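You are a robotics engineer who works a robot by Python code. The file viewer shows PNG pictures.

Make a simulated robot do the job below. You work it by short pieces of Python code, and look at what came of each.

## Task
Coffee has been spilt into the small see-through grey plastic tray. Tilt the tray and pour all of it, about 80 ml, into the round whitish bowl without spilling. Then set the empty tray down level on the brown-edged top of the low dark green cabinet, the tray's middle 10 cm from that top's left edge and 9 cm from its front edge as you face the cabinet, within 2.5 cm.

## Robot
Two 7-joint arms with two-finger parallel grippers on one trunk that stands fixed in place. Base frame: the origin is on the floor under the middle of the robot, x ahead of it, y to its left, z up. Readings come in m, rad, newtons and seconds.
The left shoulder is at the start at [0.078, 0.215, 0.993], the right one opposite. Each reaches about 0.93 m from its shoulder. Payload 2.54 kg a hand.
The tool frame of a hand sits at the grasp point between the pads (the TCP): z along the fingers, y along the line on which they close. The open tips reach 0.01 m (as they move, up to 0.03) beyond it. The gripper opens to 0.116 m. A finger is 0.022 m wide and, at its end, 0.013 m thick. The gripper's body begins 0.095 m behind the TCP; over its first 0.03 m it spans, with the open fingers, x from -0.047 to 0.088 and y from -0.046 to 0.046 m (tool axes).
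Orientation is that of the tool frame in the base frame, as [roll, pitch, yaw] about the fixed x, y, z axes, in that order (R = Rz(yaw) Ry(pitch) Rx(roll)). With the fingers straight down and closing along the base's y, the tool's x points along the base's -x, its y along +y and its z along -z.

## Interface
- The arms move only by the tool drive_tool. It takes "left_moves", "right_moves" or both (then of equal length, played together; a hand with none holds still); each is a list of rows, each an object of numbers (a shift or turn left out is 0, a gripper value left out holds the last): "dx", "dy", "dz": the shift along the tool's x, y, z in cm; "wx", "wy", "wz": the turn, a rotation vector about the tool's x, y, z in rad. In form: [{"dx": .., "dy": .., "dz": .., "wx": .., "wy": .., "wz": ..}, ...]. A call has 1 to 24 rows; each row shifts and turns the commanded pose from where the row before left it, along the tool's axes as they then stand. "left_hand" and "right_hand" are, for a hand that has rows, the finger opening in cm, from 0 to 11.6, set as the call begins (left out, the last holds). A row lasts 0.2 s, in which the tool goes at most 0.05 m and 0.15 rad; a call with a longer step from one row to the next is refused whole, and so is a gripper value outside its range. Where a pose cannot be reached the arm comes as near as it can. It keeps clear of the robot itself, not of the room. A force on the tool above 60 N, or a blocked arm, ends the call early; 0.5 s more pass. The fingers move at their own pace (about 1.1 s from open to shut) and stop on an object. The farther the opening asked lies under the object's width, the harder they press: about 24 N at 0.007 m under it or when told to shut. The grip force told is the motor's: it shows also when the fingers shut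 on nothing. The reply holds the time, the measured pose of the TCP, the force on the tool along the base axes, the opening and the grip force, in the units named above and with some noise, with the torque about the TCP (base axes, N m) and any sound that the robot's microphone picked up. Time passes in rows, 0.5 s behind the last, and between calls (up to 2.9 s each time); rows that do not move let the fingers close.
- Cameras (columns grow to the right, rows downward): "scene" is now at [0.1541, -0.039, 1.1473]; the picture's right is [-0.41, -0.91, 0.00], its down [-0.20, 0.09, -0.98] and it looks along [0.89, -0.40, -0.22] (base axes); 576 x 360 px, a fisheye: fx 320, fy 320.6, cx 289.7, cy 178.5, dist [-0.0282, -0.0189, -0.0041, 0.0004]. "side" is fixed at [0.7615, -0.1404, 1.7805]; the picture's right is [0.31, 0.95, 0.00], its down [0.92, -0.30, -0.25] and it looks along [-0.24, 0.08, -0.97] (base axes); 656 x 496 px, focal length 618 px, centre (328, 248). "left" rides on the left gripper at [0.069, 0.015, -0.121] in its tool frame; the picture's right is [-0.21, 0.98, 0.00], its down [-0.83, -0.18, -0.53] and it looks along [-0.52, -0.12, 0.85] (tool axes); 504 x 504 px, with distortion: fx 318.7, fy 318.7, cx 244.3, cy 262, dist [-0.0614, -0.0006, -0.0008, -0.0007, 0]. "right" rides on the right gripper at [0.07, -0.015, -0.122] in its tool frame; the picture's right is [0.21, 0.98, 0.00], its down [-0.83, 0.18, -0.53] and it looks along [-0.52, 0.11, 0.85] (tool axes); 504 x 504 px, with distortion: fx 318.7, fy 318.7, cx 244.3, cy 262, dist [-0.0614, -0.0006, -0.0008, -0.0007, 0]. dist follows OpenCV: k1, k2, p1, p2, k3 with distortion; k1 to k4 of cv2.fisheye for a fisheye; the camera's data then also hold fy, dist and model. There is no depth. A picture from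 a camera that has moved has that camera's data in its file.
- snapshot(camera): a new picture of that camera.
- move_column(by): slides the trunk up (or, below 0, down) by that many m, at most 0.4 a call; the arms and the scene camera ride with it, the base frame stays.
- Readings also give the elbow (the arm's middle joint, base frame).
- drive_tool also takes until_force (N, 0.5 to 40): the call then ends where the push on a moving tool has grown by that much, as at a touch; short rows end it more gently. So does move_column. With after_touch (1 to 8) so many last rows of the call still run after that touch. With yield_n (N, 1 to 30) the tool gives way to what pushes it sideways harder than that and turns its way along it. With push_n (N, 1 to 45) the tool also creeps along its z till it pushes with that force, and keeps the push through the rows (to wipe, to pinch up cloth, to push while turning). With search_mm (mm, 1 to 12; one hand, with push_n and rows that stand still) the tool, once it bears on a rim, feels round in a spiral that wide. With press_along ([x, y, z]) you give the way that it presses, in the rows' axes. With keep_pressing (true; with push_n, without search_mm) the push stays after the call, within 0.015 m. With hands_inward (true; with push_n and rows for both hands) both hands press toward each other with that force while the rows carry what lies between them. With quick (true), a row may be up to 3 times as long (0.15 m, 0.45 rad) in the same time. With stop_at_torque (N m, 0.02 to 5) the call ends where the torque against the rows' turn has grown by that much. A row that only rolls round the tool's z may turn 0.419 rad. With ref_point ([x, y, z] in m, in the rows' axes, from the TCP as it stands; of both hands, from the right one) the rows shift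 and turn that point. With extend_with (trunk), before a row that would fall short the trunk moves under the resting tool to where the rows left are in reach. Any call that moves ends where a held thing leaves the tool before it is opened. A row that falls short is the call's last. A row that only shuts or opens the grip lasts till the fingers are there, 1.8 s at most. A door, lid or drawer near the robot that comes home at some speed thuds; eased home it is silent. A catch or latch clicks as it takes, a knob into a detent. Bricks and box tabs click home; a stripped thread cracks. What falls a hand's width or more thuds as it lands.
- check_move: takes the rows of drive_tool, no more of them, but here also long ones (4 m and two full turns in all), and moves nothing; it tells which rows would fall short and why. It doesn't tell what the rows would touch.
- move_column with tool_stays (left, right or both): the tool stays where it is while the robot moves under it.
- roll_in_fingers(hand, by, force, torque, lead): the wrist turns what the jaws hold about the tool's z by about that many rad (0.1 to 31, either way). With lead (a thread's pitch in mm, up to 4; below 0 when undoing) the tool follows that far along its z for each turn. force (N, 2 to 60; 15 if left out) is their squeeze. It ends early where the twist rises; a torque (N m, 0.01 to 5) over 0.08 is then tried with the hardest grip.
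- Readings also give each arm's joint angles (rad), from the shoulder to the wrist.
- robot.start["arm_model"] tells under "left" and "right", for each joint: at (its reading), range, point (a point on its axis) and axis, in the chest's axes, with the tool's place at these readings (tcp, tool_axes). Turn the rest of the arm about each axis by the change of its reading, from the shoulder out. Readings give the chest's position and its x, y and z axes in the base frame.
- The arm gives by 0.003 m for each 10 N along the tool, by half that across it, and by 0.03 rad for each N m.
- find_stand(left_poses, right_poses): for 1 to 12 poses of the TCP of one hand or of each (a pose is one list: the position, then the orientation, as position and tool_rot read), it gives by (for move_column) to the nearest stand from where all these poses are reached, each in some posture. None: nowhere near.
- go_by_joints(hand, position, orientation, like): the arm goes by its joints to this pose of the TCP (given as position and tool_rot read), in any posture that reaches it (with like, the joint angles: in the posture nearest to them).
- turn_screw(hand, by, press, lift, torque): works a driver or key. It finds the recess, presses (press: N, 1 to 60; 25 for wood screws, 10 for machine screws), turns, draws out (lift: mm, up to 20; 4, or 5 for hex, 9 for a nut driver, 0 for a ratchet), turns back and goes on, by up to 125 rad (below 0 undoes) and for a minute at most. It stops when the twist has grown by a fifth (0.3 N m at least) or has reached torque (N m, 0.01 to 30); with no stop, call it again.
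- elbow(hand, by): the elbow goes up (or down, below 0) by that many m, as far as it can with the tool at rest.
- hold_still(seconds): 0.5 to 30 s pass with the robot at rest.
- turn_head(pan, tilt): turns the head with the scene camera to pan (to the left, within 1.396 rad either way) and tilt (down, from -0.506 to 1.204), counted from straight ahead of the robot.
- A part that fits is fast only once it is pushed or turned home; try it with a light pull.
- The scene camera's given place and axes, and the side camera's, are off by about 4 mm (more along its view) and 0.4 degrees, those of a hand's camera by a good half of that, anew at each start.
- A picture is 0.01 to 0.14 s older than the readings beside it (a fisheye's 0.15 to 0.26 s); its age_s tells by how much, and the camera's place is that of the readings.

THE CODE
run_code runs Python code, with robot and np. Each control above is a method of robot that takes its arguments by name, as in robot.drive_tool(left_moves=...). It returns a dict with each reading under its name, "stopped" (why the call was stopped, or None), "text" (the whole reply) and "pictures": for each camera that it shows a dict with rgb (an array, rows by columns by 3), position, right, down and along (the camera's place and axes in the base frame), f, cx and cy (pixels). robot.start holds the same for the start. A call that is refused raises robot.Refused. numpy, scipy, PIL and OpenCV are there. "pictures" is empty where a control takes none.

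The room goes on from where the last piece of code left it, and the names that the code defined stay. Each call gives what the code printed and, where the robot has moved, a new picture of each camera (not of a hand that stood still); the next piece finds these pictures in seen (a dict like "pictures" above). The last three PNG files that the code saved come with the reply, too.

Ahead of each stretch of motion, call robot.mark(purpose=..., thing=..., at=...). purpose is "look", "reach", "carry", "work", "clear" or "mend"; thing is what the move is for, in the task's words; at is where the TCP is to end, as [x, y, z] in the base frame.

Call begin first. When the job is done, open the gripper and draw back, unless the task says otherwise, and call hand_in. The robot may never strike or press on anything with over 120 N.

Request:
begin()

```text
The code runs in /workdir/runs/start0.
time_s: 0.0
left_position: [0.5306, 0.1302, 1.1083]
left_tool_rot: [-3.141, 0.0, -3.14]
left_wrist_force: [0.2, -1.0, -0.6]
left_wrist_torque: [0.02, 0.01, 0.0]
left_gripper_width: 0.1161
left_finger_force: 0.0
left_joint angles: [2.374, 0.464, -1.813, 1.276, 2.222, -1.902, 0.836]
left_elbow: [0.3039, 0.3543, 1.2206]
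right_position: [0.3394, -0.2243, 1.1008]
right_tool_rot: [-3.141, -0.001, -3.141]
right_wrist_force: [-0.8, -0.6, -0.5]
right_wrist_torque: [-0.03, -0.01, -0.01]
right_gripper_width: 0.116
right_finger_force: 0.0
right_joint angles: [-0.073, 2.334, 0.824, 1.908, -0.592, 1.798, -2.314]
right_elbow: [0.1089, -0.4571, 1.2442]
trunk travel left (down, up): [-0.23, 0.059]
chest position: [0.0493, 0.0003, 0.9927]
chest axes: [[1.0, 0.0, 0.0], [0.0, 1.0, 0.0], [0.0, 0.0, 1.0]]
head pan, tilt: [-0.426, 0.222]
at 0 s; pictures: scene, right, left, side
```

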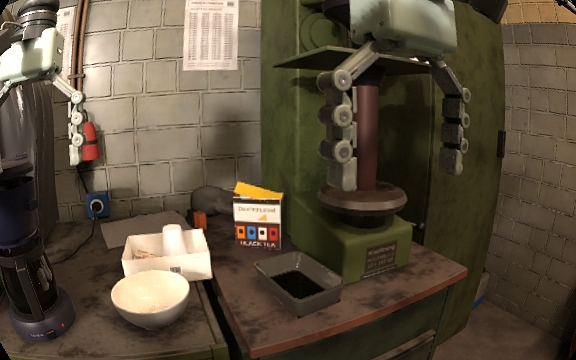

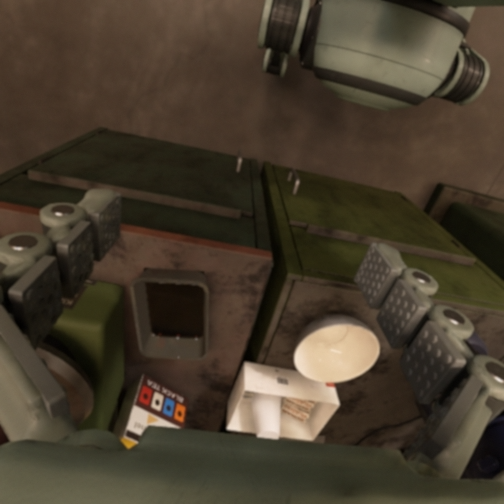

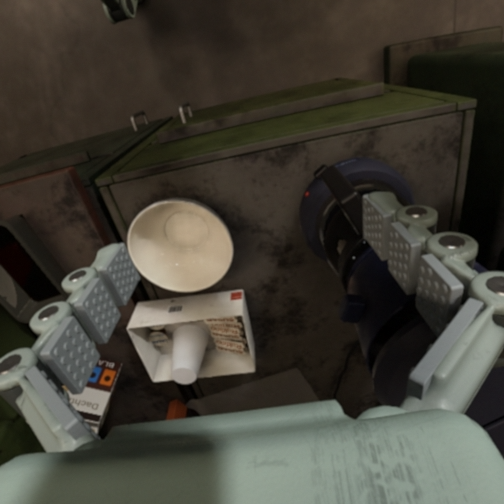

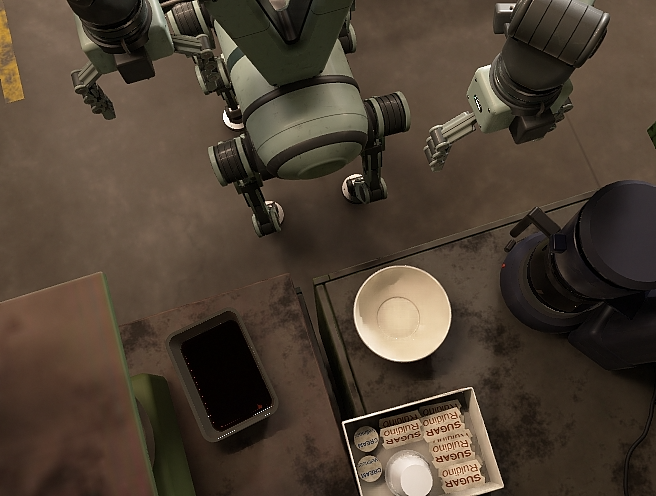

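```python
import cv2
from PIL import Image
S=robot.start
print(S.keys())
P=S['pictures']
for k,v in P.items():
    print(k,{a:(b if a!='rgb' else b.shape) for a,b in v.items()})
print(S['arm_model'])
def save(p,name,box=None,s=3):
    im=p['rgb'] if isinstance(p,dict) else p
    if box: im=im[box[1]:box[3],box[0]:box[2]]
    im=cv2.resize(im,None,fx=s,fy=s,interpolation=cv2.INTER_CUBIC)
    Image.fromarray(im).save(name)
save(P['side'],'side.png',(90,220,520,496),3)
save(P['scene'],'scene.png',(80,170,480,360),4)
save(P['right'],'right.png',(0,120,420,460),3)
```

```text
dict_keys(['stopped', 'text', 'time_s', 'left_position', 'left_tool_rot', 'left_wrist_force', 'left_wrist_torque', 'left_gripper_width', 'left_finger_force', 'left_joint angles', 'left_elbow', 'right_position', 'right_tool_rot', 'right_wrist_force', 'right_wrist_torque', 'right_gripper_width', 'right_finger_force', 'right_joint angles', 'right_elbow', 'trunk travel left (down, up)', 'chest position', 'chest axes', 'head pan, tilt', 'pictures', 'arm_model'])
scene {'position': array([ 0.1541, -0.039 ,  1.1473]), 'right': array([-0.4131, -0.9107,  0.    ]), 'down': array([-0.2005,  0.091 , -0.9755]), 'along': array([ 0.8883, -0.403 , -0.2202]), 'f': 320.0, 'cx': 289.7, 'cy': 178.5, 'fy': 320.6, 'dist': array([-0.0282, -0.0189, -0.0041,  0.0004]), 'model': 'fisheye', 'age_s': 0.217, 'rgb': (360, 576, 3)}
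right {'position': array([ 0.2704, -0.2406,  1.2226]), 'right': array([-0.2148,  0.9766,  0.0011]), 'down': array([0.8256, 0.181 , 0.5344]), 'along': array([ 0.5218,  0.1157, -0.8452]), 'f': 318.7, 'cx': 244.3, 'cy': 262.0, 'fy': 318.7, 'dist': array([-0.0614, -0.0006, -0.0008, -0.0007,  0.    ]), 'model': 'radial', 'age_s': 0.024, 'rgb': (504, 504, 3)}
left {'position': array([0.4595, 0.144 , 1.2307]), 'right': array([2.128e-01, 9.771e-01, 9.000e-04]), 'down': array([ 0.8252, -0.1803,  0.5353]), 'along': array([ 0.5231, -0.1132, -0.8447]), 'f': 318.7, 'cx': 244.3, 'cy': 262.0, 'fy': 318.7, 'dist': array([-0.0614, -0.0006, -0.0008, -0.0007,  0.    ]), 'model': 'radial', 'age_s': 0.037, 'rgb': (504, 504, 3)}
side {'position': array([ 0.7615, -0.1404,  1.7805]), 'right': array([0.3118, 0.9501, 0.    ]), 'down': array([ 0.9201, -0.302 , -0.2495]), 'along': array([-0.237 ,  0.0778, -0.9684]), 'f': 617.9, 'cx': 328.0, 'cy': 248.0, 'age_s': 0.031, 'rgb': (496, 656, 3)}
{'left': {'at': [2.37417, 0.46496, -1.81357, 1.27636, 2.22215, -1.90258, 0.83566], 'range': [[-1.15192, 2.96706], [-0.40143, 2.56563], [-2.56563, 2.56563], [0.03491, 2.51327], [-2.86234, 2.86234], [-2.00713, 2.00713], [-3.00197, 3.00197]], 'point': [[0.03, 0.1506, 0.0], [0.03, 0.215, 0.0], [0.0952, 0.2621, 0.0675], [0.2567, 0.3546, 0.2281], [0.3349, 0.292, 0.2751], [0.4817, 0.1301, 0.3506], [0.4817, 0.1301, 0.2956]], 'axis': [[0.0, -1.0, 0.0], [-0.7197, 0.0, 0.6943], [-0.6206, -0.4483, -0.6433], [0.6238, 0.2148, -0.7515], [-0.6348, 0.7002, -0.3267], [-0.7408, -0.6717, -0.0003], [-0.0009, 0.0006, 1.0]], 'slides': [False, False, False, False, False, False, False], 'tcp': [0.4819, 0.1299, 0.1156], 'tool_axes': [[-1.0, -0.0014, -0.0009], [-0.0014, 1.0, -0.0006], [0.0009, -0.0006, -1.0]]}, 'right': {'at': [-0.07418,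 2.33316, 0.82432, 1.9073, -0.59236, 1.79769, -2.31396], 'range': [[-1.15192, 2.96706], [-0.40143, 2.56563], [-2.56563, 2.56563], [0.03491, 2.51327], [-2.86234, 2.86234], [-2.00713, 2.00713], [-3.00197, 3.00197]], 'point': [[0.03, -0.1506, 0.0], [0.03, -0.215, 0.0], [0.0354, -0.2909, 0.0723], [0.0622, -0.458, 0.2507], [0.1397, -0.3902, 0.2913], [0.2921, -0.2244, 0.3433], [0.2921, -0.2244, 0.2883]], 'axis': [[0.0, -1.0, 0.0], [-0.9973, 0.0, 0.074], [0.0511, -0.7232, 0.6888], [-0.6957, 0.469, 0.5441], [0.6594, 0.7173, 0.2249], [-0.7362, 0.6768, 0.0], [0.0001, 0.0, -1.0]], 'slides': [False, False, False, False, False, False, False], 'tcp': [0.2921, -0.2244, 0.1083], 'tool_axes': [[-1.0, 0.0002, -0.0001], [0.0002, 1.0, 0.0], [0.0001, 0.0, -1.0]]}}
at 0 s; pictures: side.png, scene.png, right.png
```

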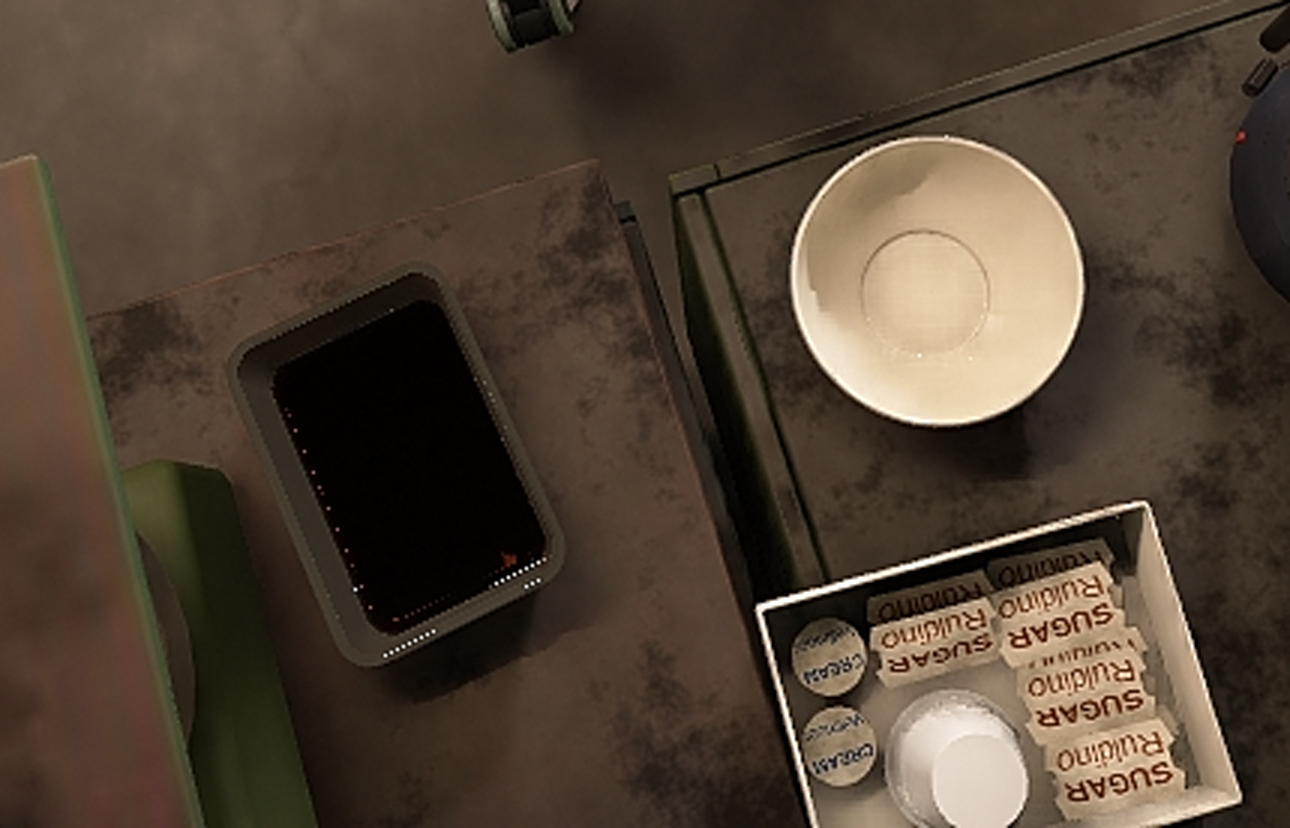

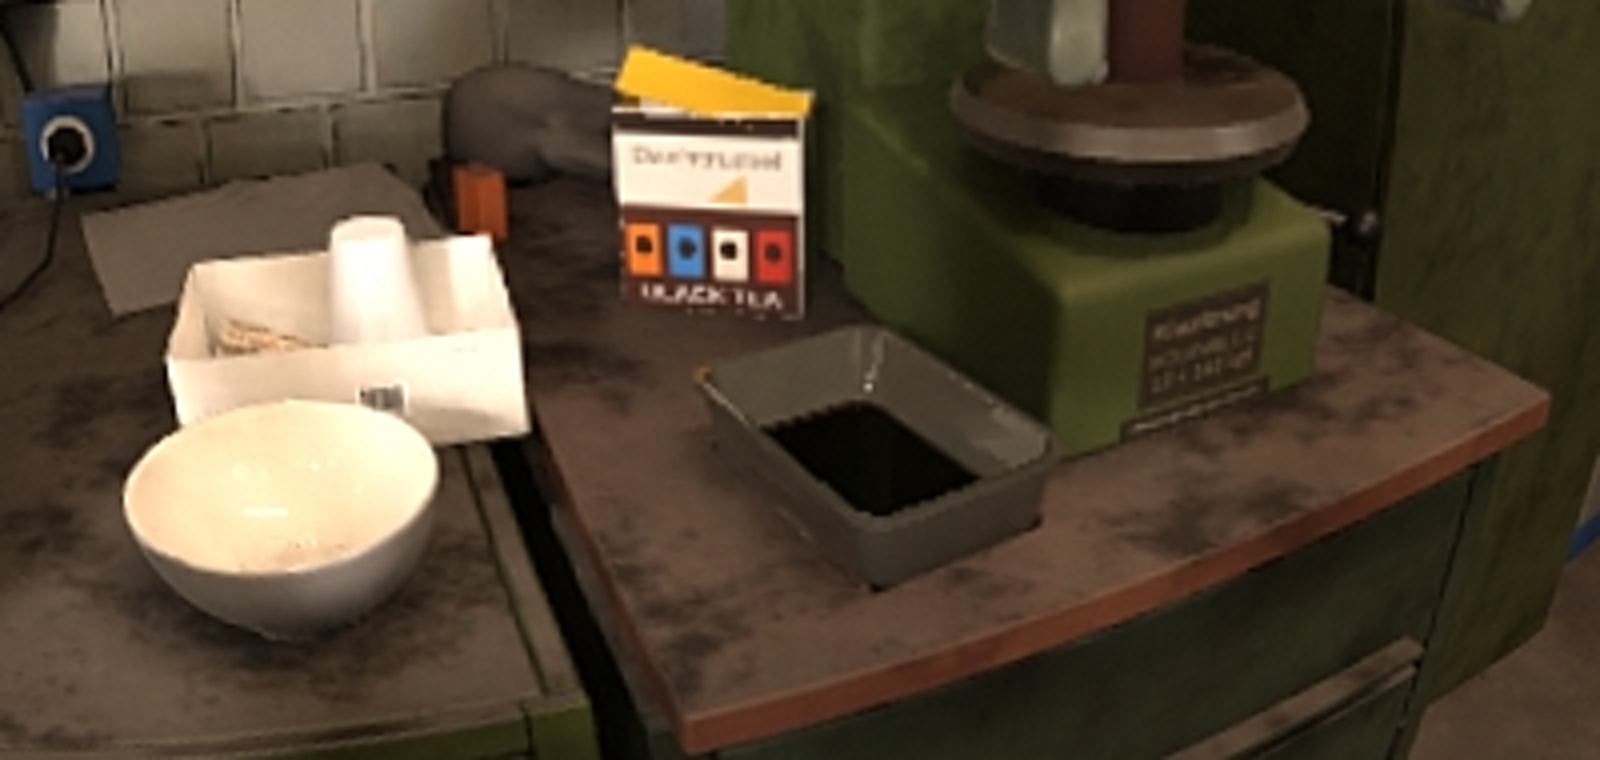

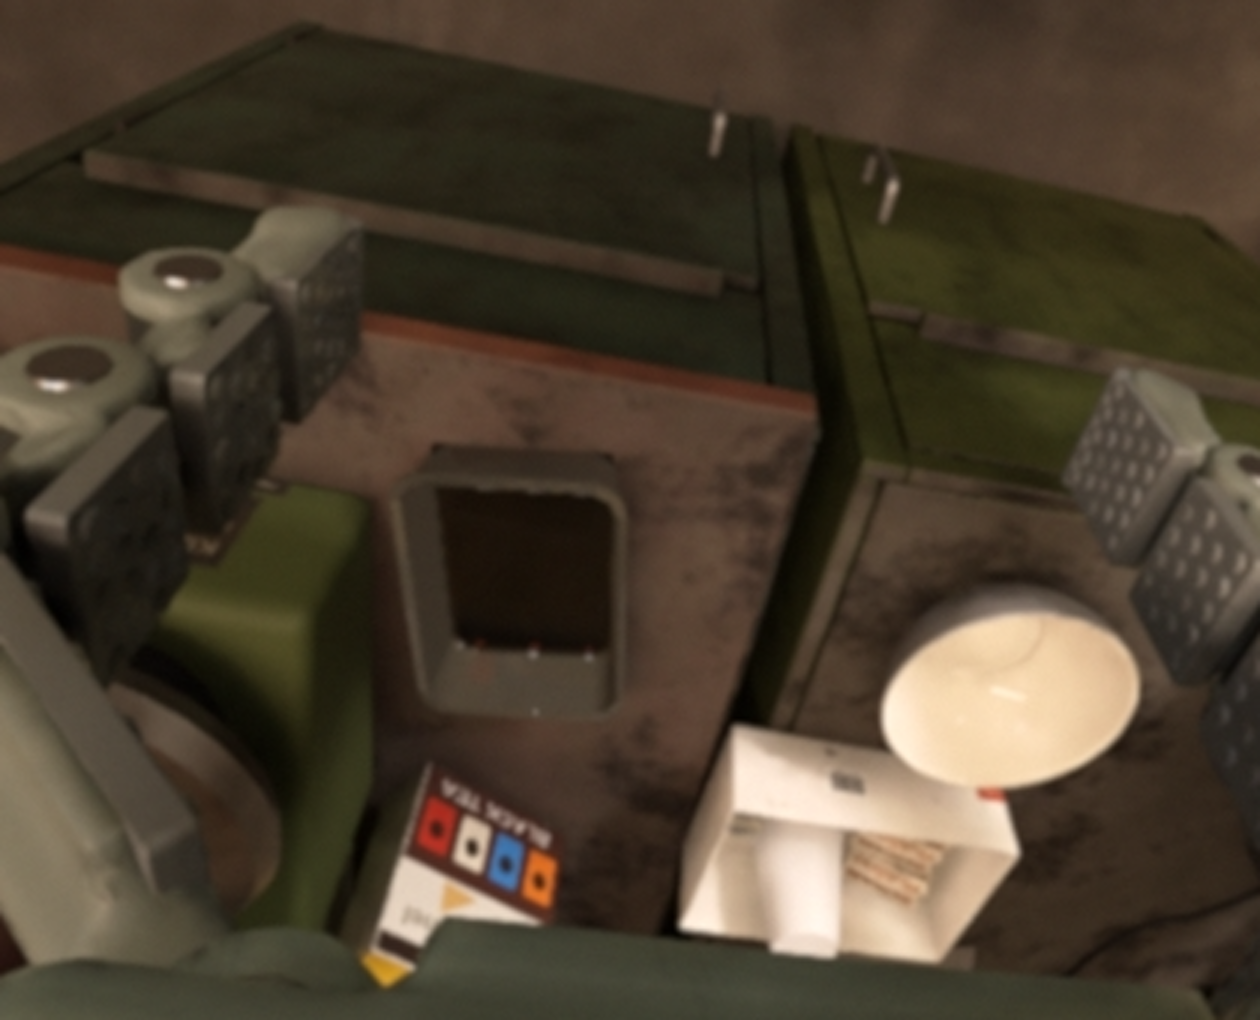

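```python
from scipy.spatial.transform import Rotation as Rot
from scipy.optimize import least_squares
np.set_printoptions(precision=4,suppress=True,linewidth=160)
def K(p): return np.array([[p['f'],0,p['cx']],[0,p.get('fy',p['f']),p['cy']],[0,0,1.]])
def RC(p): return np.array([p['right'],p['down'],p['along']])
def ray(p,u,v):
    pt=np.array([[[u,v]]],float)
    m=p.get('model')
    if m=='fisheye': n=cv2.fisheye.undistortPoints(pt,K(p),np.array(p['dist']))[0,0]
    elif m=='radial': n=cv2.undistortPoints(pt,K(p),np.array(p['dist']))[0,0]
    else: n=np.array([(u-p['cx'])/p['f'],(v-p['cy'])/p['f']])
    d=RC(p).T@np.array([n[0],n[1],1]); return np.array(p['position']),d/np.linalg.norm(d)
def proj(p,X):
    X=np.atleast_2d(np.array(X,float)); c=(X-p['position'])@RC(p).T
    m=p.get('model')
    if m=='fisheye': return cv2.fisheye.projectPoints(c.reshape(-1,1,3),np.zeros(3),np.zeros(3),K(p),np.array(p['dist']))[0].reshape(-1,2)
    if m=='radial': return cv2.projectPoints(c.reshape(-1,1,3),np.zeros(3),np.zeros(3),K(p),np.array(p['dist']))[0].reshape(-1,2)
    return c[:,:2]/c[:,2:]*p['f']+[p['cx'],p['cy']]
def tri(obs):
    A=np.zeros((3,3));b=np.zeros(3);rs=[]
    for p,uv in obs:
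        o,d=ray(p,*uv);M=np.eye(3)-np.outer(d,d);A+=M;b+=M@o;rs.append((o,M))
    X=np.linalg.solve(A,b);return X,np.array([np.linalg.norm(M@(X-o)) for o,M in rs])
def onz(p,uv,z):
    o,d=ray(p,*uv);return o+d*(z-o[2])/d[2]
def un(box,s): return lambda X,Y:(box[0]+(X+.5)/s-.5,box[1]+(Y+.5)/s-.5)
sd=un((90,220),3);sc=un((80,170),4);rt=un((0,120),3)
print('corner',tri([(P['side'],sd(597,159)),(P['scene'],sc(686,718)),(P['right'],rt(815,415))]))
print('corner 2',tri([(P['side'],sd(669,176)),(P['scene'],sc(588,702)),(P['right'],rt(864,460))]))
print('box near right top',tri([(P['side'],sd(757,606)),(P['scene'],sc(517,323)),(P['right'],rt(731,810))]))
print('box near left top',tri([(P['side'],sd(1147,503)),(P['scene'],sc(168,359)),(P['right'],rt(1018,855))]))
print('tray near left',tri([(P['side'],sd(428,264)),(P['scene'],sc(866,526)),(P['right'],rt(620,495))]))
print('tray near right',tri([(P['side'],sd(229,358)),(P['scene'],sc(1056,452)),(P['right'],rt(399,484))]))
print('tray far right',tri([(P['side'],sd(358,664)),(P['scene'],sc(872,324)),(P['right'],rt(426,708))]))
print('tray far left',tri([(P['side'],sd(566,570)),(P['scene'],sc(697,374)),(P['right'],rt(618,712))]))
def gam(im,g=0.55): return (255*(im/255.)**g).astype(np.uint8)
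save(gam(P['side']['rgb']),'side.png',(150,290,300,460),7)
save(gam(P['scene']['rgb']),'scene.png',(240,235,360,330),10)
save(gam(P['right']['rgb']),'right.png',(115,255,230,375),9)
```

```text
corner (array([ 0.533 , -0.1382,  0.7748]), array([0.0038, 0.0046, 0.0031]))
corner 2 (array([ 0.5553, -0.1031,  0.7757]), array([0.0035, 0.0042, 0.0028]))
box near right top (array([ 0.7861, -0.1299,  0.8472]), array([0.0027, 0.0038, 0.0026]))
box near left top (array([0.7994, 0.0689, 0.845 ]), array([0.0023, 0.0046, 0.0041]))
tray near left (array([ 0.5706, -0.2366,  0.8256]), array([0.0023, 0.0037, 0.0025]))
tray near right (array([ 0.5867, -0.3467,  0.826 ]), array([0.0016, 0.0014, 0.0006]))
tray far right (array([ 0.7513, -0.3257,  0.8286]), array([0.004 , 0.0038, 0.0002]))
tray far left (array([ 0.7392, -0.2144,  0.8229]), array([0.0033, 0.0062, 0.0046]))
at 0 s; pictures: side.png, scene.png, right.png
```

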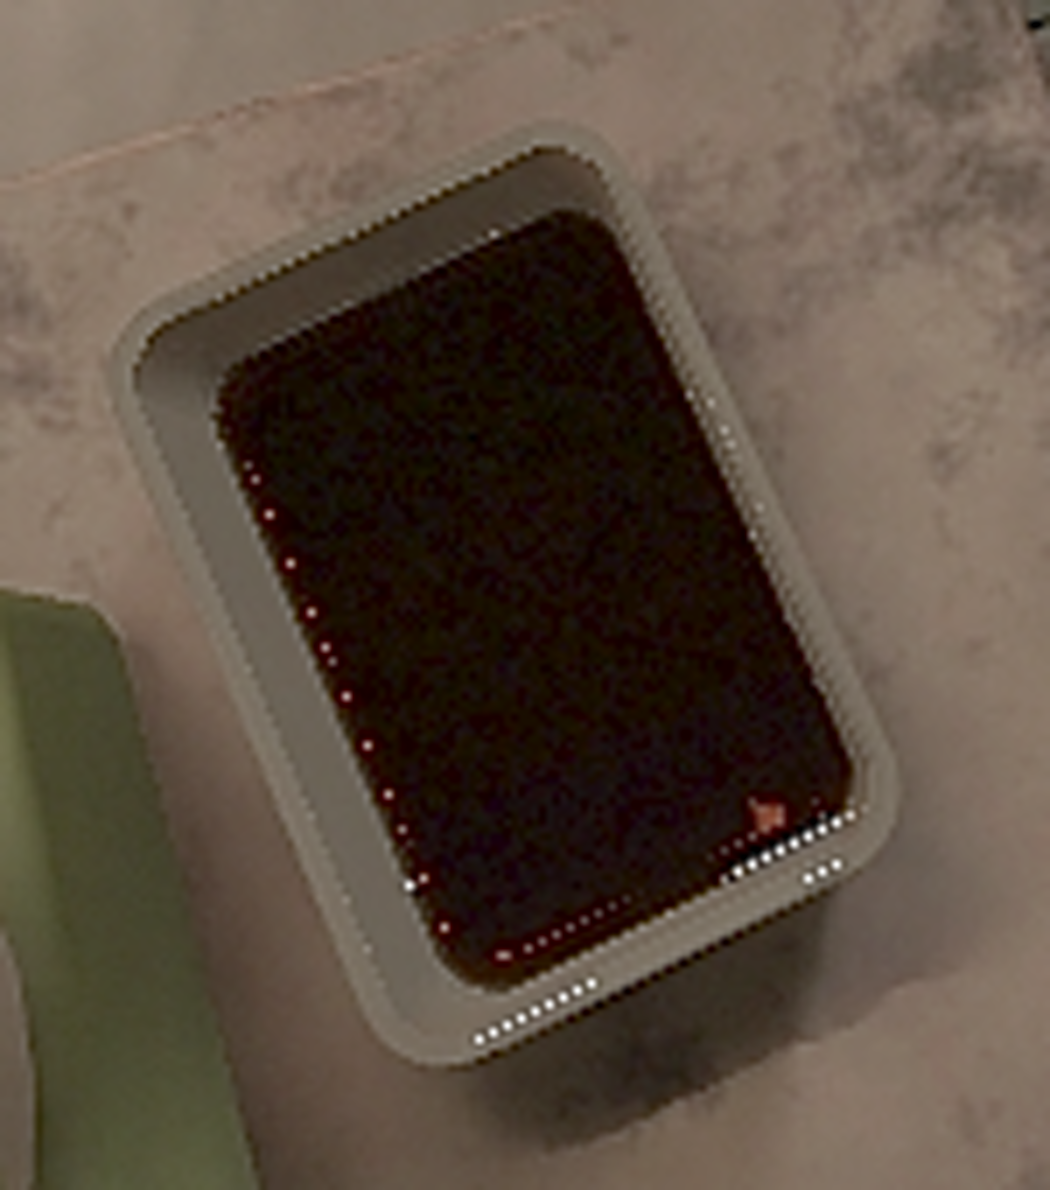

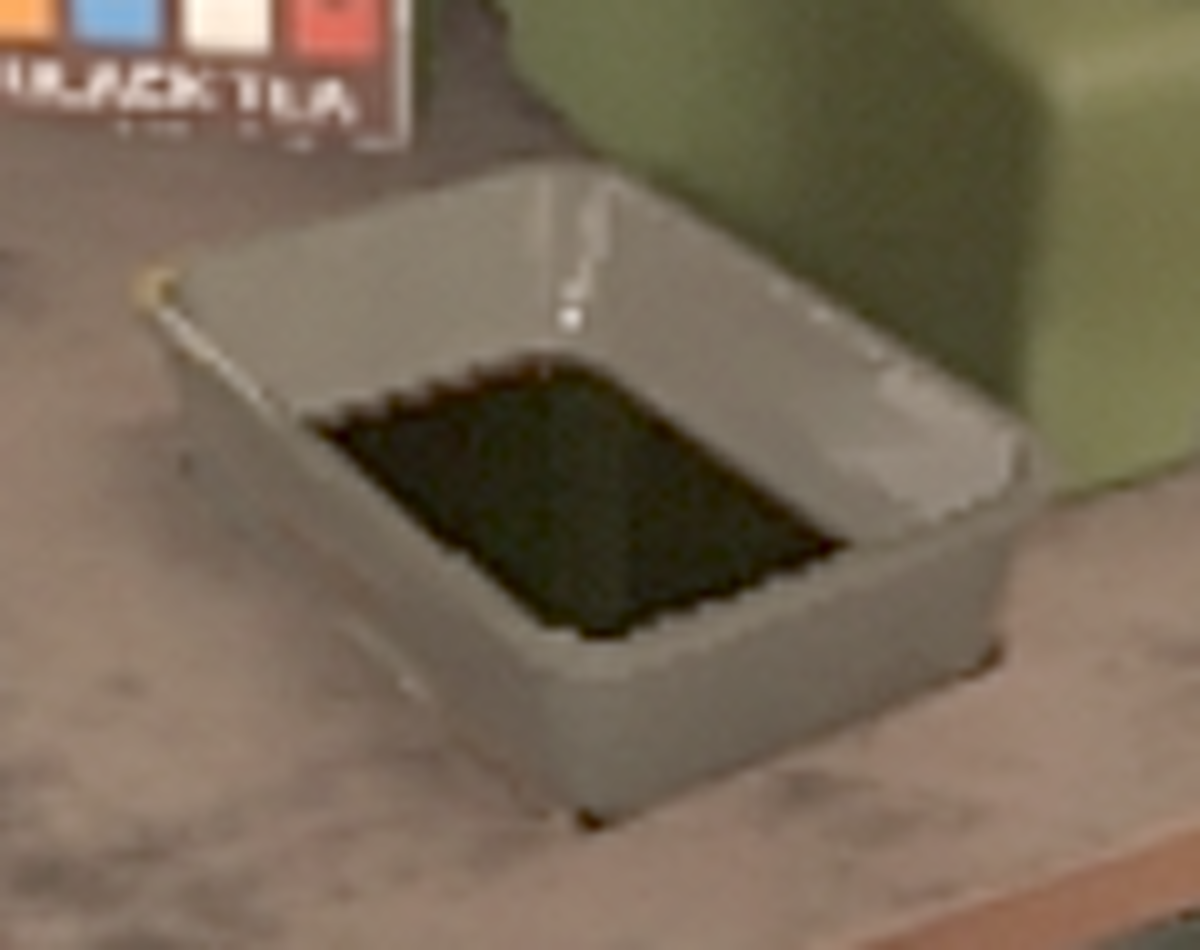

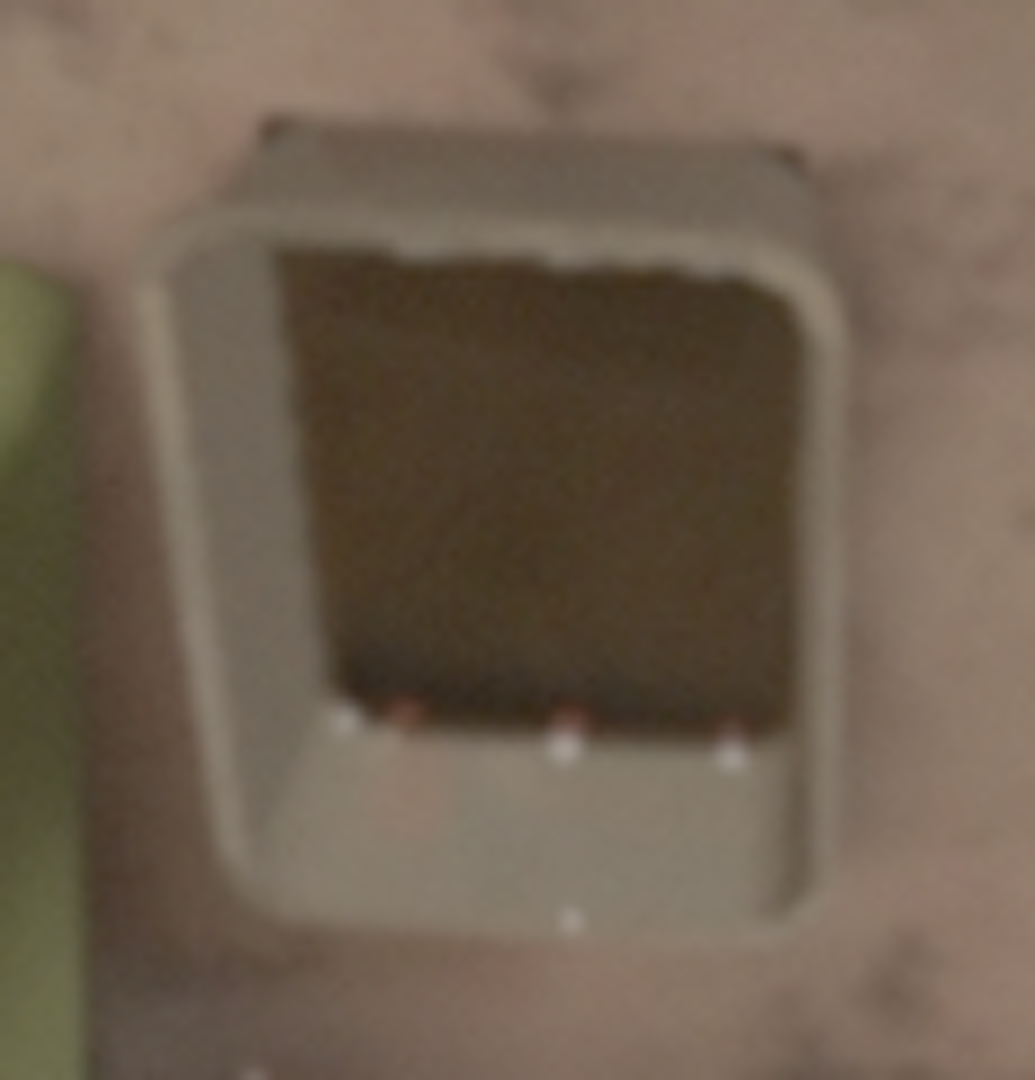

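```python
def avg(cam,n=5):
    ps=[robot.snapshot(camera=cam)['pictures'][cam] for _ in range(n)]
    p=dict(ps[-1]);p['rgb']=np.mean([q['rgb'] for q in ps],0).astype(np.uint8)
    for k in ('position','right','down','along'): p[k]=np.mean([q[k] for q in ps],0)
    return p
A={c:avg(c) for c in ('side','scene','right','left')}
save(gam(A['left']['rgb'],.7),'left.png',(0,130,330,430),4)
save(gam(A['scene']['rgb'],.7),'scene.png',None,3)
save(gam(A['side']['rgb'],.7),'side.png',None,2)
```

```text
at 0 s; pictures: left.png, scene.png, side.png
```

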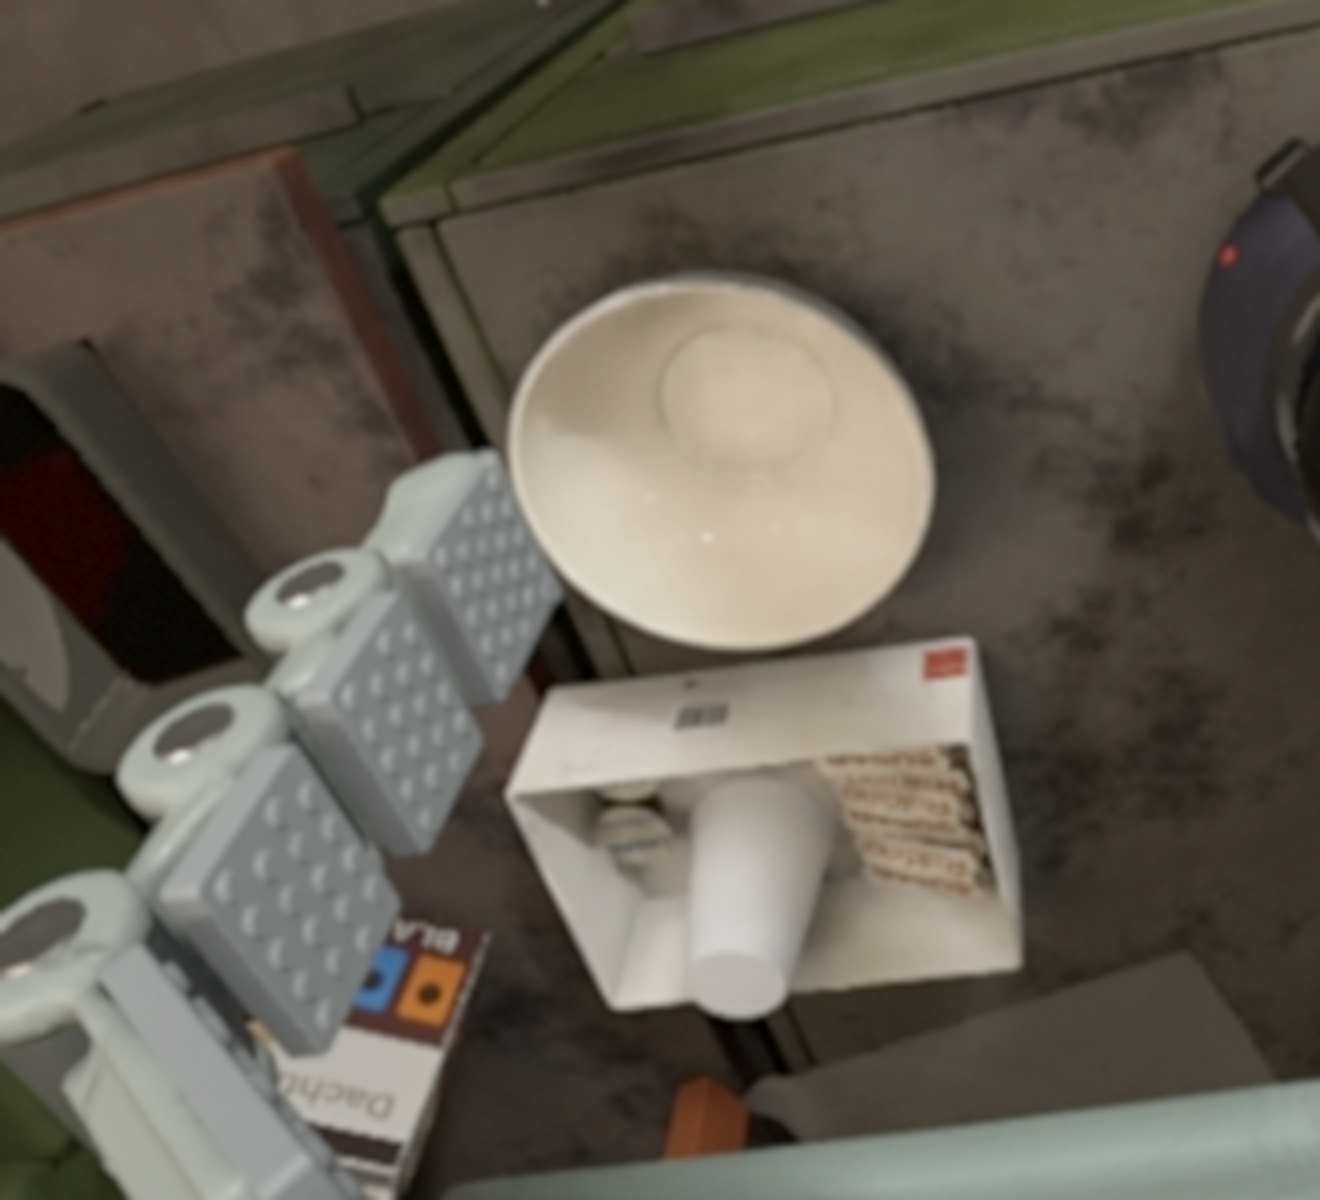

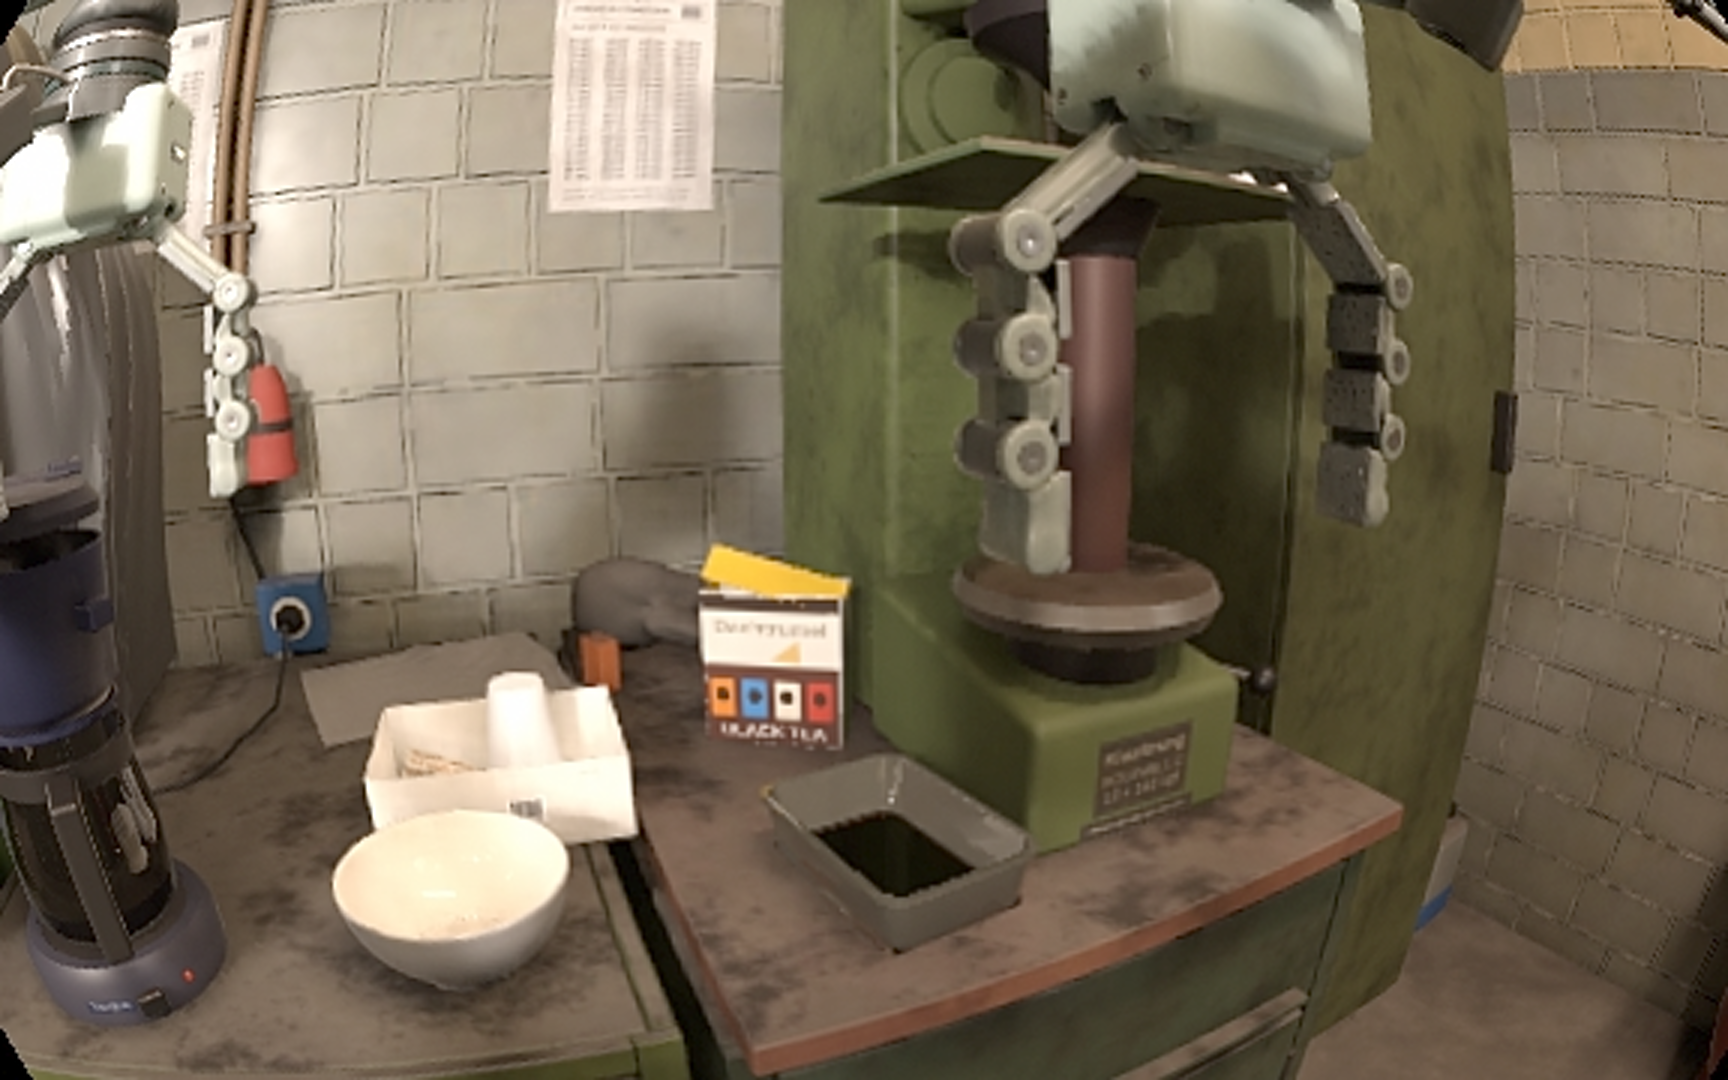

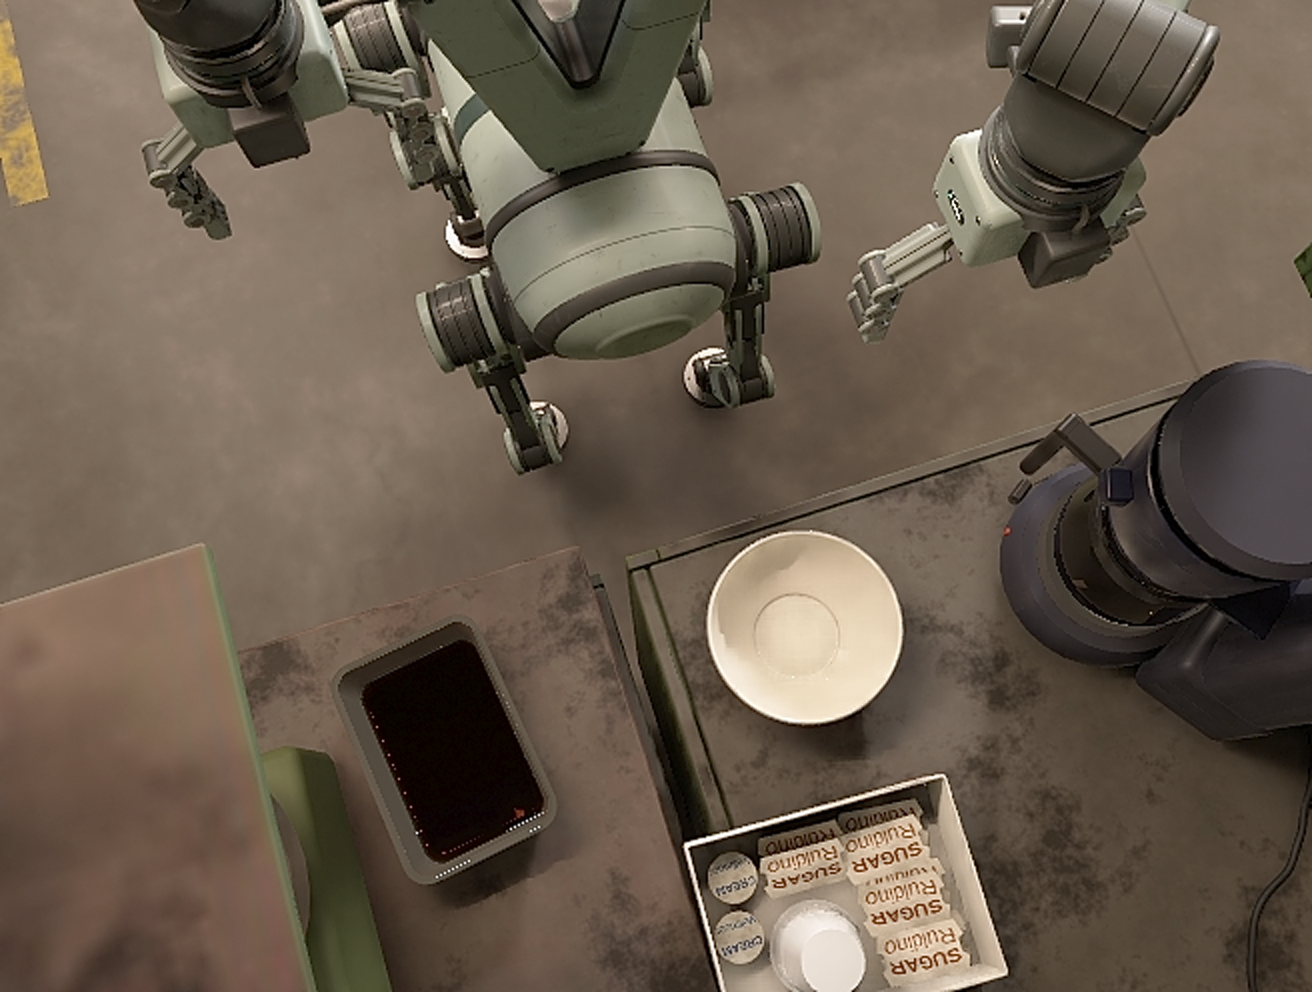

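```python
lf=un((0,130),4);sc3=un((0,0),3);sd2=un((0,0),2)
sd7=un((150,290),7);sc10=un((240,235),10);rt9=un((115,255),9)
pts={
'corner':{'side':sd(597,159),'scene':sc(686,718),'right':rt(815,415),'left':lf(277,163)},
'corner2':{'side':sd(669,176),'scene':sc(588,702),'right':rt(864,460),'left':lf(381,203)},
'boxNR':{'side':sd(757,606),'scene':sc(517,323),'right':rt(731,810),'left':lf(507,795)},
'boxNL':{'side':sd(1147,503),'scene':sc(168,359),'right':rt(1018,855)},
'boxFL':{'side':sd(1241,802),'scene':sc(192,264),'left':lf(1021,966)},
'cup':{'side':sd(981,781),'scene':sc(368,226),'left':lf(737,985)},
'led':{'side':sd(1241,137),'scene':sc3(188,974),'left':lf(1228,256)},
'teaO':{'scene':sc(645,245),'right':rt(539,880),'left':lf(430,993)},
'teaB':{'scene':sc(687,247),'right':rt(506,863),'left':lf(367,980)},
'shelf':{'side':sd2(204,544),'scene':sc3(982,137)},
'trayfoot':{'scene':sc10(590,820),'right':rt9(795,155),'left':lf(86,345)},
}
rim={'side':[sd7(*q) for q in [(200,269),(300,223),(400,177),(490,135),(550,119),(605,143),(645,220),(720,382),(800,553),(880,722),(900,790),(870,865),(780,912),(650,974),(520,1037),(440,1066),(375,1030),(330,930),(250,755),(170,572),(108,390),(130,312)]],
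'scene':[sc10(*q) for q in [(250,240),(400,193),(550,158),(700,222),(850,316),(1000,412),(1052,475),(135,290)]],
'right':[rt9(*q) for q in [(137,280),(160,500),(190,700),(215,860),(300,925),(500,938),(700,946),(835,880),(845,600),(850,350),(700,228),(500,213),(300,199)]]}
def bowl_edge(p,c0,r0,skip=None):
    g=cv2.cvtColor(p['rgb'],cv2.COLOR_RGB2GRAY).astype(np.float32)
    return g
bowl={'side':[sd(*q) for q in [(791,282),(935,135),(1085,282),(938,427),(833,180),(1041,178),(1042,384),(834,385)]],
'left':[lf(*q) for q in [(509,445),(700,281),(934,482),(745,650),(600,300),(870,605),(600,605),(880,368)]],
'scene':[sc(*q) for q in [(124,502),(300,400),(439,470),(260,575),(180,432),(390,540)]],
'right':[rt(*q) for q in [(882,710),(1140,688),(985,787),(1030,611),(1100,750),(920,648)]]}
cams=['side','scene','right','left']
def corr(p,d):
    q=dict(p);R=Rot.from_rotvec(d[3:]).as_matrix()
    q['position']=p['position']+d[:3]
    for k in('right','down','along'):q[k]=R@p[k]
    return q
def rr(xy,c,yaw,L,W,r):
    d=xy-c;u=np.array([d[0]*np.cos(yaw)+d[1]*np.sin(yaw),-d[0]*np.sin(yaw)+d[1]*np.cos(yaw)])
    q=np.abs(u)-[L/2-r,W/2-r];return np.linalg.norm(np.maximum(q,0))+min(max(q),0)-r
names=list(pts)
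X0=np.array([tri([(A[c],uv) for c,uv in pts[n].items()])[0] for n in names])
def res(x):
    C={c:corr(A[c],x[6*i:6*i+6]) for i,c in enumerate(cams)};r=[]
    for i,c in enumerate(cams):
        k=1 if i<2 else .6
        r+=list(x[6*i:6*i+3]/(.004*k))+list(x[6*i+3:6*i+6]/(.006*k))
    T=x[24:31];B=x[31:35];X=x[35:].reshape(-1,3)
    for n,Xn in zip(names,X):
        for c,uv in pts[n].items(): r+=list((proj(C[c],Xn)[0]-uv)/.6)
    for c in rim:
        for uv in rim[c]: r.append(rr(onz(C[c],uv,T[2])[:2],T[:2],*T[3:])/.0015)
    for c in bowl:
        for uv in bowl[c]: r.append((np.linalg.norm(onz(C[c],uv,B[2])[:2]-B[:2])-B[3])/.0015)
    return np.array(r)
x0=np.r_[np.zeros(24),.66,-.28,.826,.13,.18,.12,.015,.63,0,.85,.075,X0.ravel()]
sol=least_squares(res,x0,loss='soft_l1');x=sol.x
print(sol.cost,len(sol.fun),np.abs(sol.fun).max());print(x[:24].reshape(4,6));print('tray',x[24:31]);print('bowl',x[31:35])
for n,Xn in zip(names,x[35:].reshape(-1,3)):print(n,Xn)
CD={c:x[6*i:6*i+6].copy() for i,c in enumerate(cams)}
C={c:corr(A[c],CD[c]) for c in cams};TR=x[24:31].copy();BW=x[31:35].copy();zt=x[37]
print('front edge',[onz(C['side'],sd(*q),zt) for q in [(597,159),(400,220),(250,266),(95,316)]],[onz(C['scene'],sc(*q),zt) for q in [(686,718),(1100,600),(1549,394)]])
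print('left edge',[onz(C['side'],sd(*q),zt) for q in [(622,245),(680,440),(740,630)]],[onz(C['left'],lf(*q),zt) for q in [(277,163),(400,455)]])
print('machine base',onz(C['scene'],sc(1062,456),zt),onz(C['scene'],sc(848,290),zt),onz(C['scene'],sc(1312,380),zt))
print('tray feet',onz(C['right'],rt9(272,125),zt),onz(C['right'],rt9(800,152),zt),onz(C['scene'],sc10(998,660),zt))
print('coffee',[onz(C['side'],sd7(*q),zt+.008) for q in [(222,380),(590,214),(850,800),(470,985)]])
```

```text
17.046743365640467 165 1.8730621918446135
[[-0.0013 -0.0014 -0.0009 -0.0015  0.0016  0.0031]
 [-0.0014  0.0039 -0.0013 -0.0006  0.0019 -0.0006]
 [ 0.0027 -0.0011 -0.0012  0.0008  0.0009 -0.0021]
 [-0.0009  0.0005  0.0029 -0.0013  0.0018  0.0006]]
tray [ 0.6598 -0.2823  0.8259  0.1377  0.1805  0.1233  0.0214]
bowl [0.6601 0.0072 0.8433 0.0748]
corner [ 0.5321 -0.1384  0.7728]
corner2 [ 0.5541 -0.1038  0.7751]
boxNR [ 0.7847 -0.1301  0.8456]
boxNL [0.7973 0.0679 0.844 ]
boxFL [0.9404 0.0602 0.8424]
cup [ 0.8889 -0.0573  0.8738]
led [0.6337 0.1977 0.7973]
teaO [ 0.9254 -0.2425  0.823 ]
teaB [ 0.9068 -0.2672  0.8253]
shelf [ 0.5874 -0.2969  1.2463]
trayfoot [ 0.5787 -0.2455  0.7798]
front edge [array([ 0.5319, -0.1386,  0.7728]), array([ 0.5312, -0.2519,  0.7728]), array([ 0.5304, -0.3369,  0.7728]), array([ 0.5309, -0.4239,  0.7728])] [array([ 0.5332, -0.1395,  0.7728]), array([ 0.5291, -0.3385,  0.7728]), array([ 0.534 , -0.7016,  0.7728])]
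left edge [array([ 0.5823, -0.1397,  0.7728]), array([ 0.6925, -0.1415,  0.7728]), array([ 0.795 , -0.1414,  0.7728])] [array([ 0.5317, -0.1369,  0.7728]), array([ 0.6559, -0.146 ,  0.7728])]
machine base [ 0.649  -0.3951  0.7728] [ 0.9067 -0.3842  0.7728] [ 0.6429 -0.5826  0.7728]
tray feet [ 0.5979 -0.3426  0.7728] [ 0.5828 -0.2443  0.7728] [ 0.5982 -0.3479  0.7728]
coffee [array([ 0.5921, -0.337 ,  0.7808]), array([ 0.5815, -0.2462,  0.7808]), array([ 0.7262, -0.2267,  0.7808]), array([ 0.7383, -0.3183,  0.7808])]
at 0 s; pictures: none, as the robot has not moved
```

```python
def Rv(v): return Rot.from_rotvec(v).as_matrix()
def Rz(a): return Rv([0,0,a])
def H(R,p):
    T=np.eye(4);T[:3,:3]=R;T[:3,3]=p;return T
def pose(r,h='right'): return H(Rot.from_euler('xyz',r[h+'_tool_rot']).as_matrix(),r[h+'_position'])
inv=np.linalg.inv
def rows(T0,Ts):
    out=[]
    for T in Ts:
        D=inv(T0)@T;w=Rot.from_matrix(D[:3,:3]).as_rotvec();d=D[:3,3]*100
        out.append(dict(zip(('dx','dy','dz','wx','wy','wz'),map(float,np.r_[d,w]))));T0=T
    return out
def rowmax(rs): return max(np.linalg.norm([r['dx'],r['dy'],r['dz']]) for r in rs),max(np.linalg.norm([r['wx'],r['wy'],r['wz']]) for r in rs)
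T0=pose(S)
L,W,HT=0.1805,0.1233,0.052
Ttray=H(Rz(TR[3]),TR[:3])   # origin at rim centre
draft=np.radians(7)
def grasp(flip,pitch,gx=0.0,dz=0.004):
    R=np.diag([1.,-1,-1]) if flip else np.diag([-1.,1,-1])
    R=Rv([-draft,0,0])@Rv([0,-pitch,0])@R
    return H(R,[gx,W/2-.003,dz])
lip=np.array([-L/2+.007,-W/2+.007,0])
dl=np.array([-1,-1,0])/2**.5
def traypose(th,yaw,lp):
    R=Rz(yaw)@Rv(np.cross([0,0,1],dl)*th);return H(R,lp-R@lip)
for flip,pitch in ((0,0),(1,0),(1,.35)):
  for yaw in (-0.4,TR[3],0.5,0.785):
    G=grasp(flip,pitch);Tg=Ttray@G
    Ts=[H(np.eye(3),[0,0,.06])@Tg,Tg,H(np.eye(3),[0,0,.05])@Tg]
    if flip: Ts=[H(Rz(-1.5)@T0[:3,:3],[.45,-.22,.97])]+Ts
    for th in (20,35,50,65,80,95,105): Ts.append(traypose(np.radians(th),yaw,np.array([.66,.007,.885]))@G)
    r=robot.check_move(right_moves=rows(T0,Ts))
    print(flip,pitch,round(yaw,2),r['text'])
print(r.keys())
```

```text
0 0 -0.4 right hand would fall short: row 1, 2, 3, 4, 5, 6, 7, 8, 9, 10 (row 1: joint 1, 2 at its end (1 is at the shoulder); short by 0.012 m and 0.0 rad; another posture of the arm reaches the last pose; with extend_with the robot looks for a place from which the rows are in reach)
0 0 0.14 right hand would fall short: row 1, 2, 3, 4, 5, 6, 7, 9, 10 (row 1: joint 1, 2 at its end (1 is at the shoulder); short by 0.012 m and 0.0 rad; another posture of the arm reaches the last pose; with extend_with the robot looks for a place from which the rows are in reach)
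0 0 0.5 right hand would fall short: row 1, 2, 3, 4, 5, 6, 7, 8, 9, 10 (row 1: joint 1, 2 at its end (1 is at the shoulder); short by 0.012 m and 0.0 rad; another posture of the arm reaches the last pose; with extend_with the robot looks for a place from which the rows are in reach)
0 0 0.79 right hand would fall short: row 1, 2, 3, 4, 5, 6, 7, 8, 9, 10 (row 1: joint 1, 2 at its end (1 is at the shoulder); short by 0.012 m and 0.0 rad; another posture of the arm reaches the last pose; with extend_with the robot looks for a place from which the rows are in reach)
1 0 -0.4 right hand would fall short: row 2, 3, 4, 5, 6, 7, 8, 9, 10, 11 (row 2: joint 1, 2 at its end (1 is at the shoulder); short by 0.009 m and 0.052 rad; another posture of the arm reaches the last pose; with extend_with the robot looks for a place from which the rows are in reach)
1 0 0.14 right hand would fall short: row 2, 3, 4, 5, 6, 7, 8, 10, 11 (row 2: joint 1, 2 at its end (1 is at the shoulder); short by 0.009 m and 0.052 rad; another posture of the arm reaches the last pose; with extend_with the robot looks for a place from which the rows are in reach)
1 0 0.5 right hand would fall short: row 2, 3, 4, 5, 6, 7, 8 (row 2: joint 1, 2 at its end (1 is at the shoulder); short by 0.009 m and 0.052 rad; another posture of the arm reaches the last pose; with extend_with the robot looks for a place from which the rows are in reach)
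1 0 0.79 right hand would fall short: row 2, 3, 4, 5, 6, 7, 8 (row 2: joint 1, 2 at its end (1 is at the shoulder); short by 0.009 m and 0.052 rad; another posture of the arm reaches the last pose; with extend_with the robot looks for a place from which the rows are in reach)
1 0.35 -0.4 right hand would fall short: row 5, 6, 7, 8, 9, 10, 11 (row 5: joint 1, 2 at its end (1 is at the shoulder); short by 0.248 m and 0.471 rad; another posture of the arm reaches the last pose; with extend_with the robot looks for a place from which the rows are in reach)
1 0.35 0.14 right hand would fall short: row 5, 6, 7, 8, 9, 10, 11 (row 5: joint 1, 2 at its end (1 is at the shoulder); short by 0.258 m and 0.262 rad; another posture of the arm reaches the last pose; with extend_with the robot looks for a place from which the rows are in reach)
1 0.35 0.5 right hand would fall short: row 5, 6, 7, 8, 9, 10, 11 (row 5: joint 1, 2 at its end (1 is at the shoulder); short by 0.242 m and 0.332 rad; another posture of the arm reaches the last pose; with extend_with the robot looks for a place from which the rows are in reach)
1 0.35 0.79 right hand would fall short: row 5, 6, 7 (row 5: joint 1, 2 at its end (1 is at the shoulder); short by 0.216 m and 0.436 rad; another posture of the arm reaches the last pose; with extend_with the robot looks for a place from which the rows are in reach)
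dict_keys(['stopped', 'text', 'right hand would fall short', 'pictures'])
at 0 s; pictures: scene, side
```

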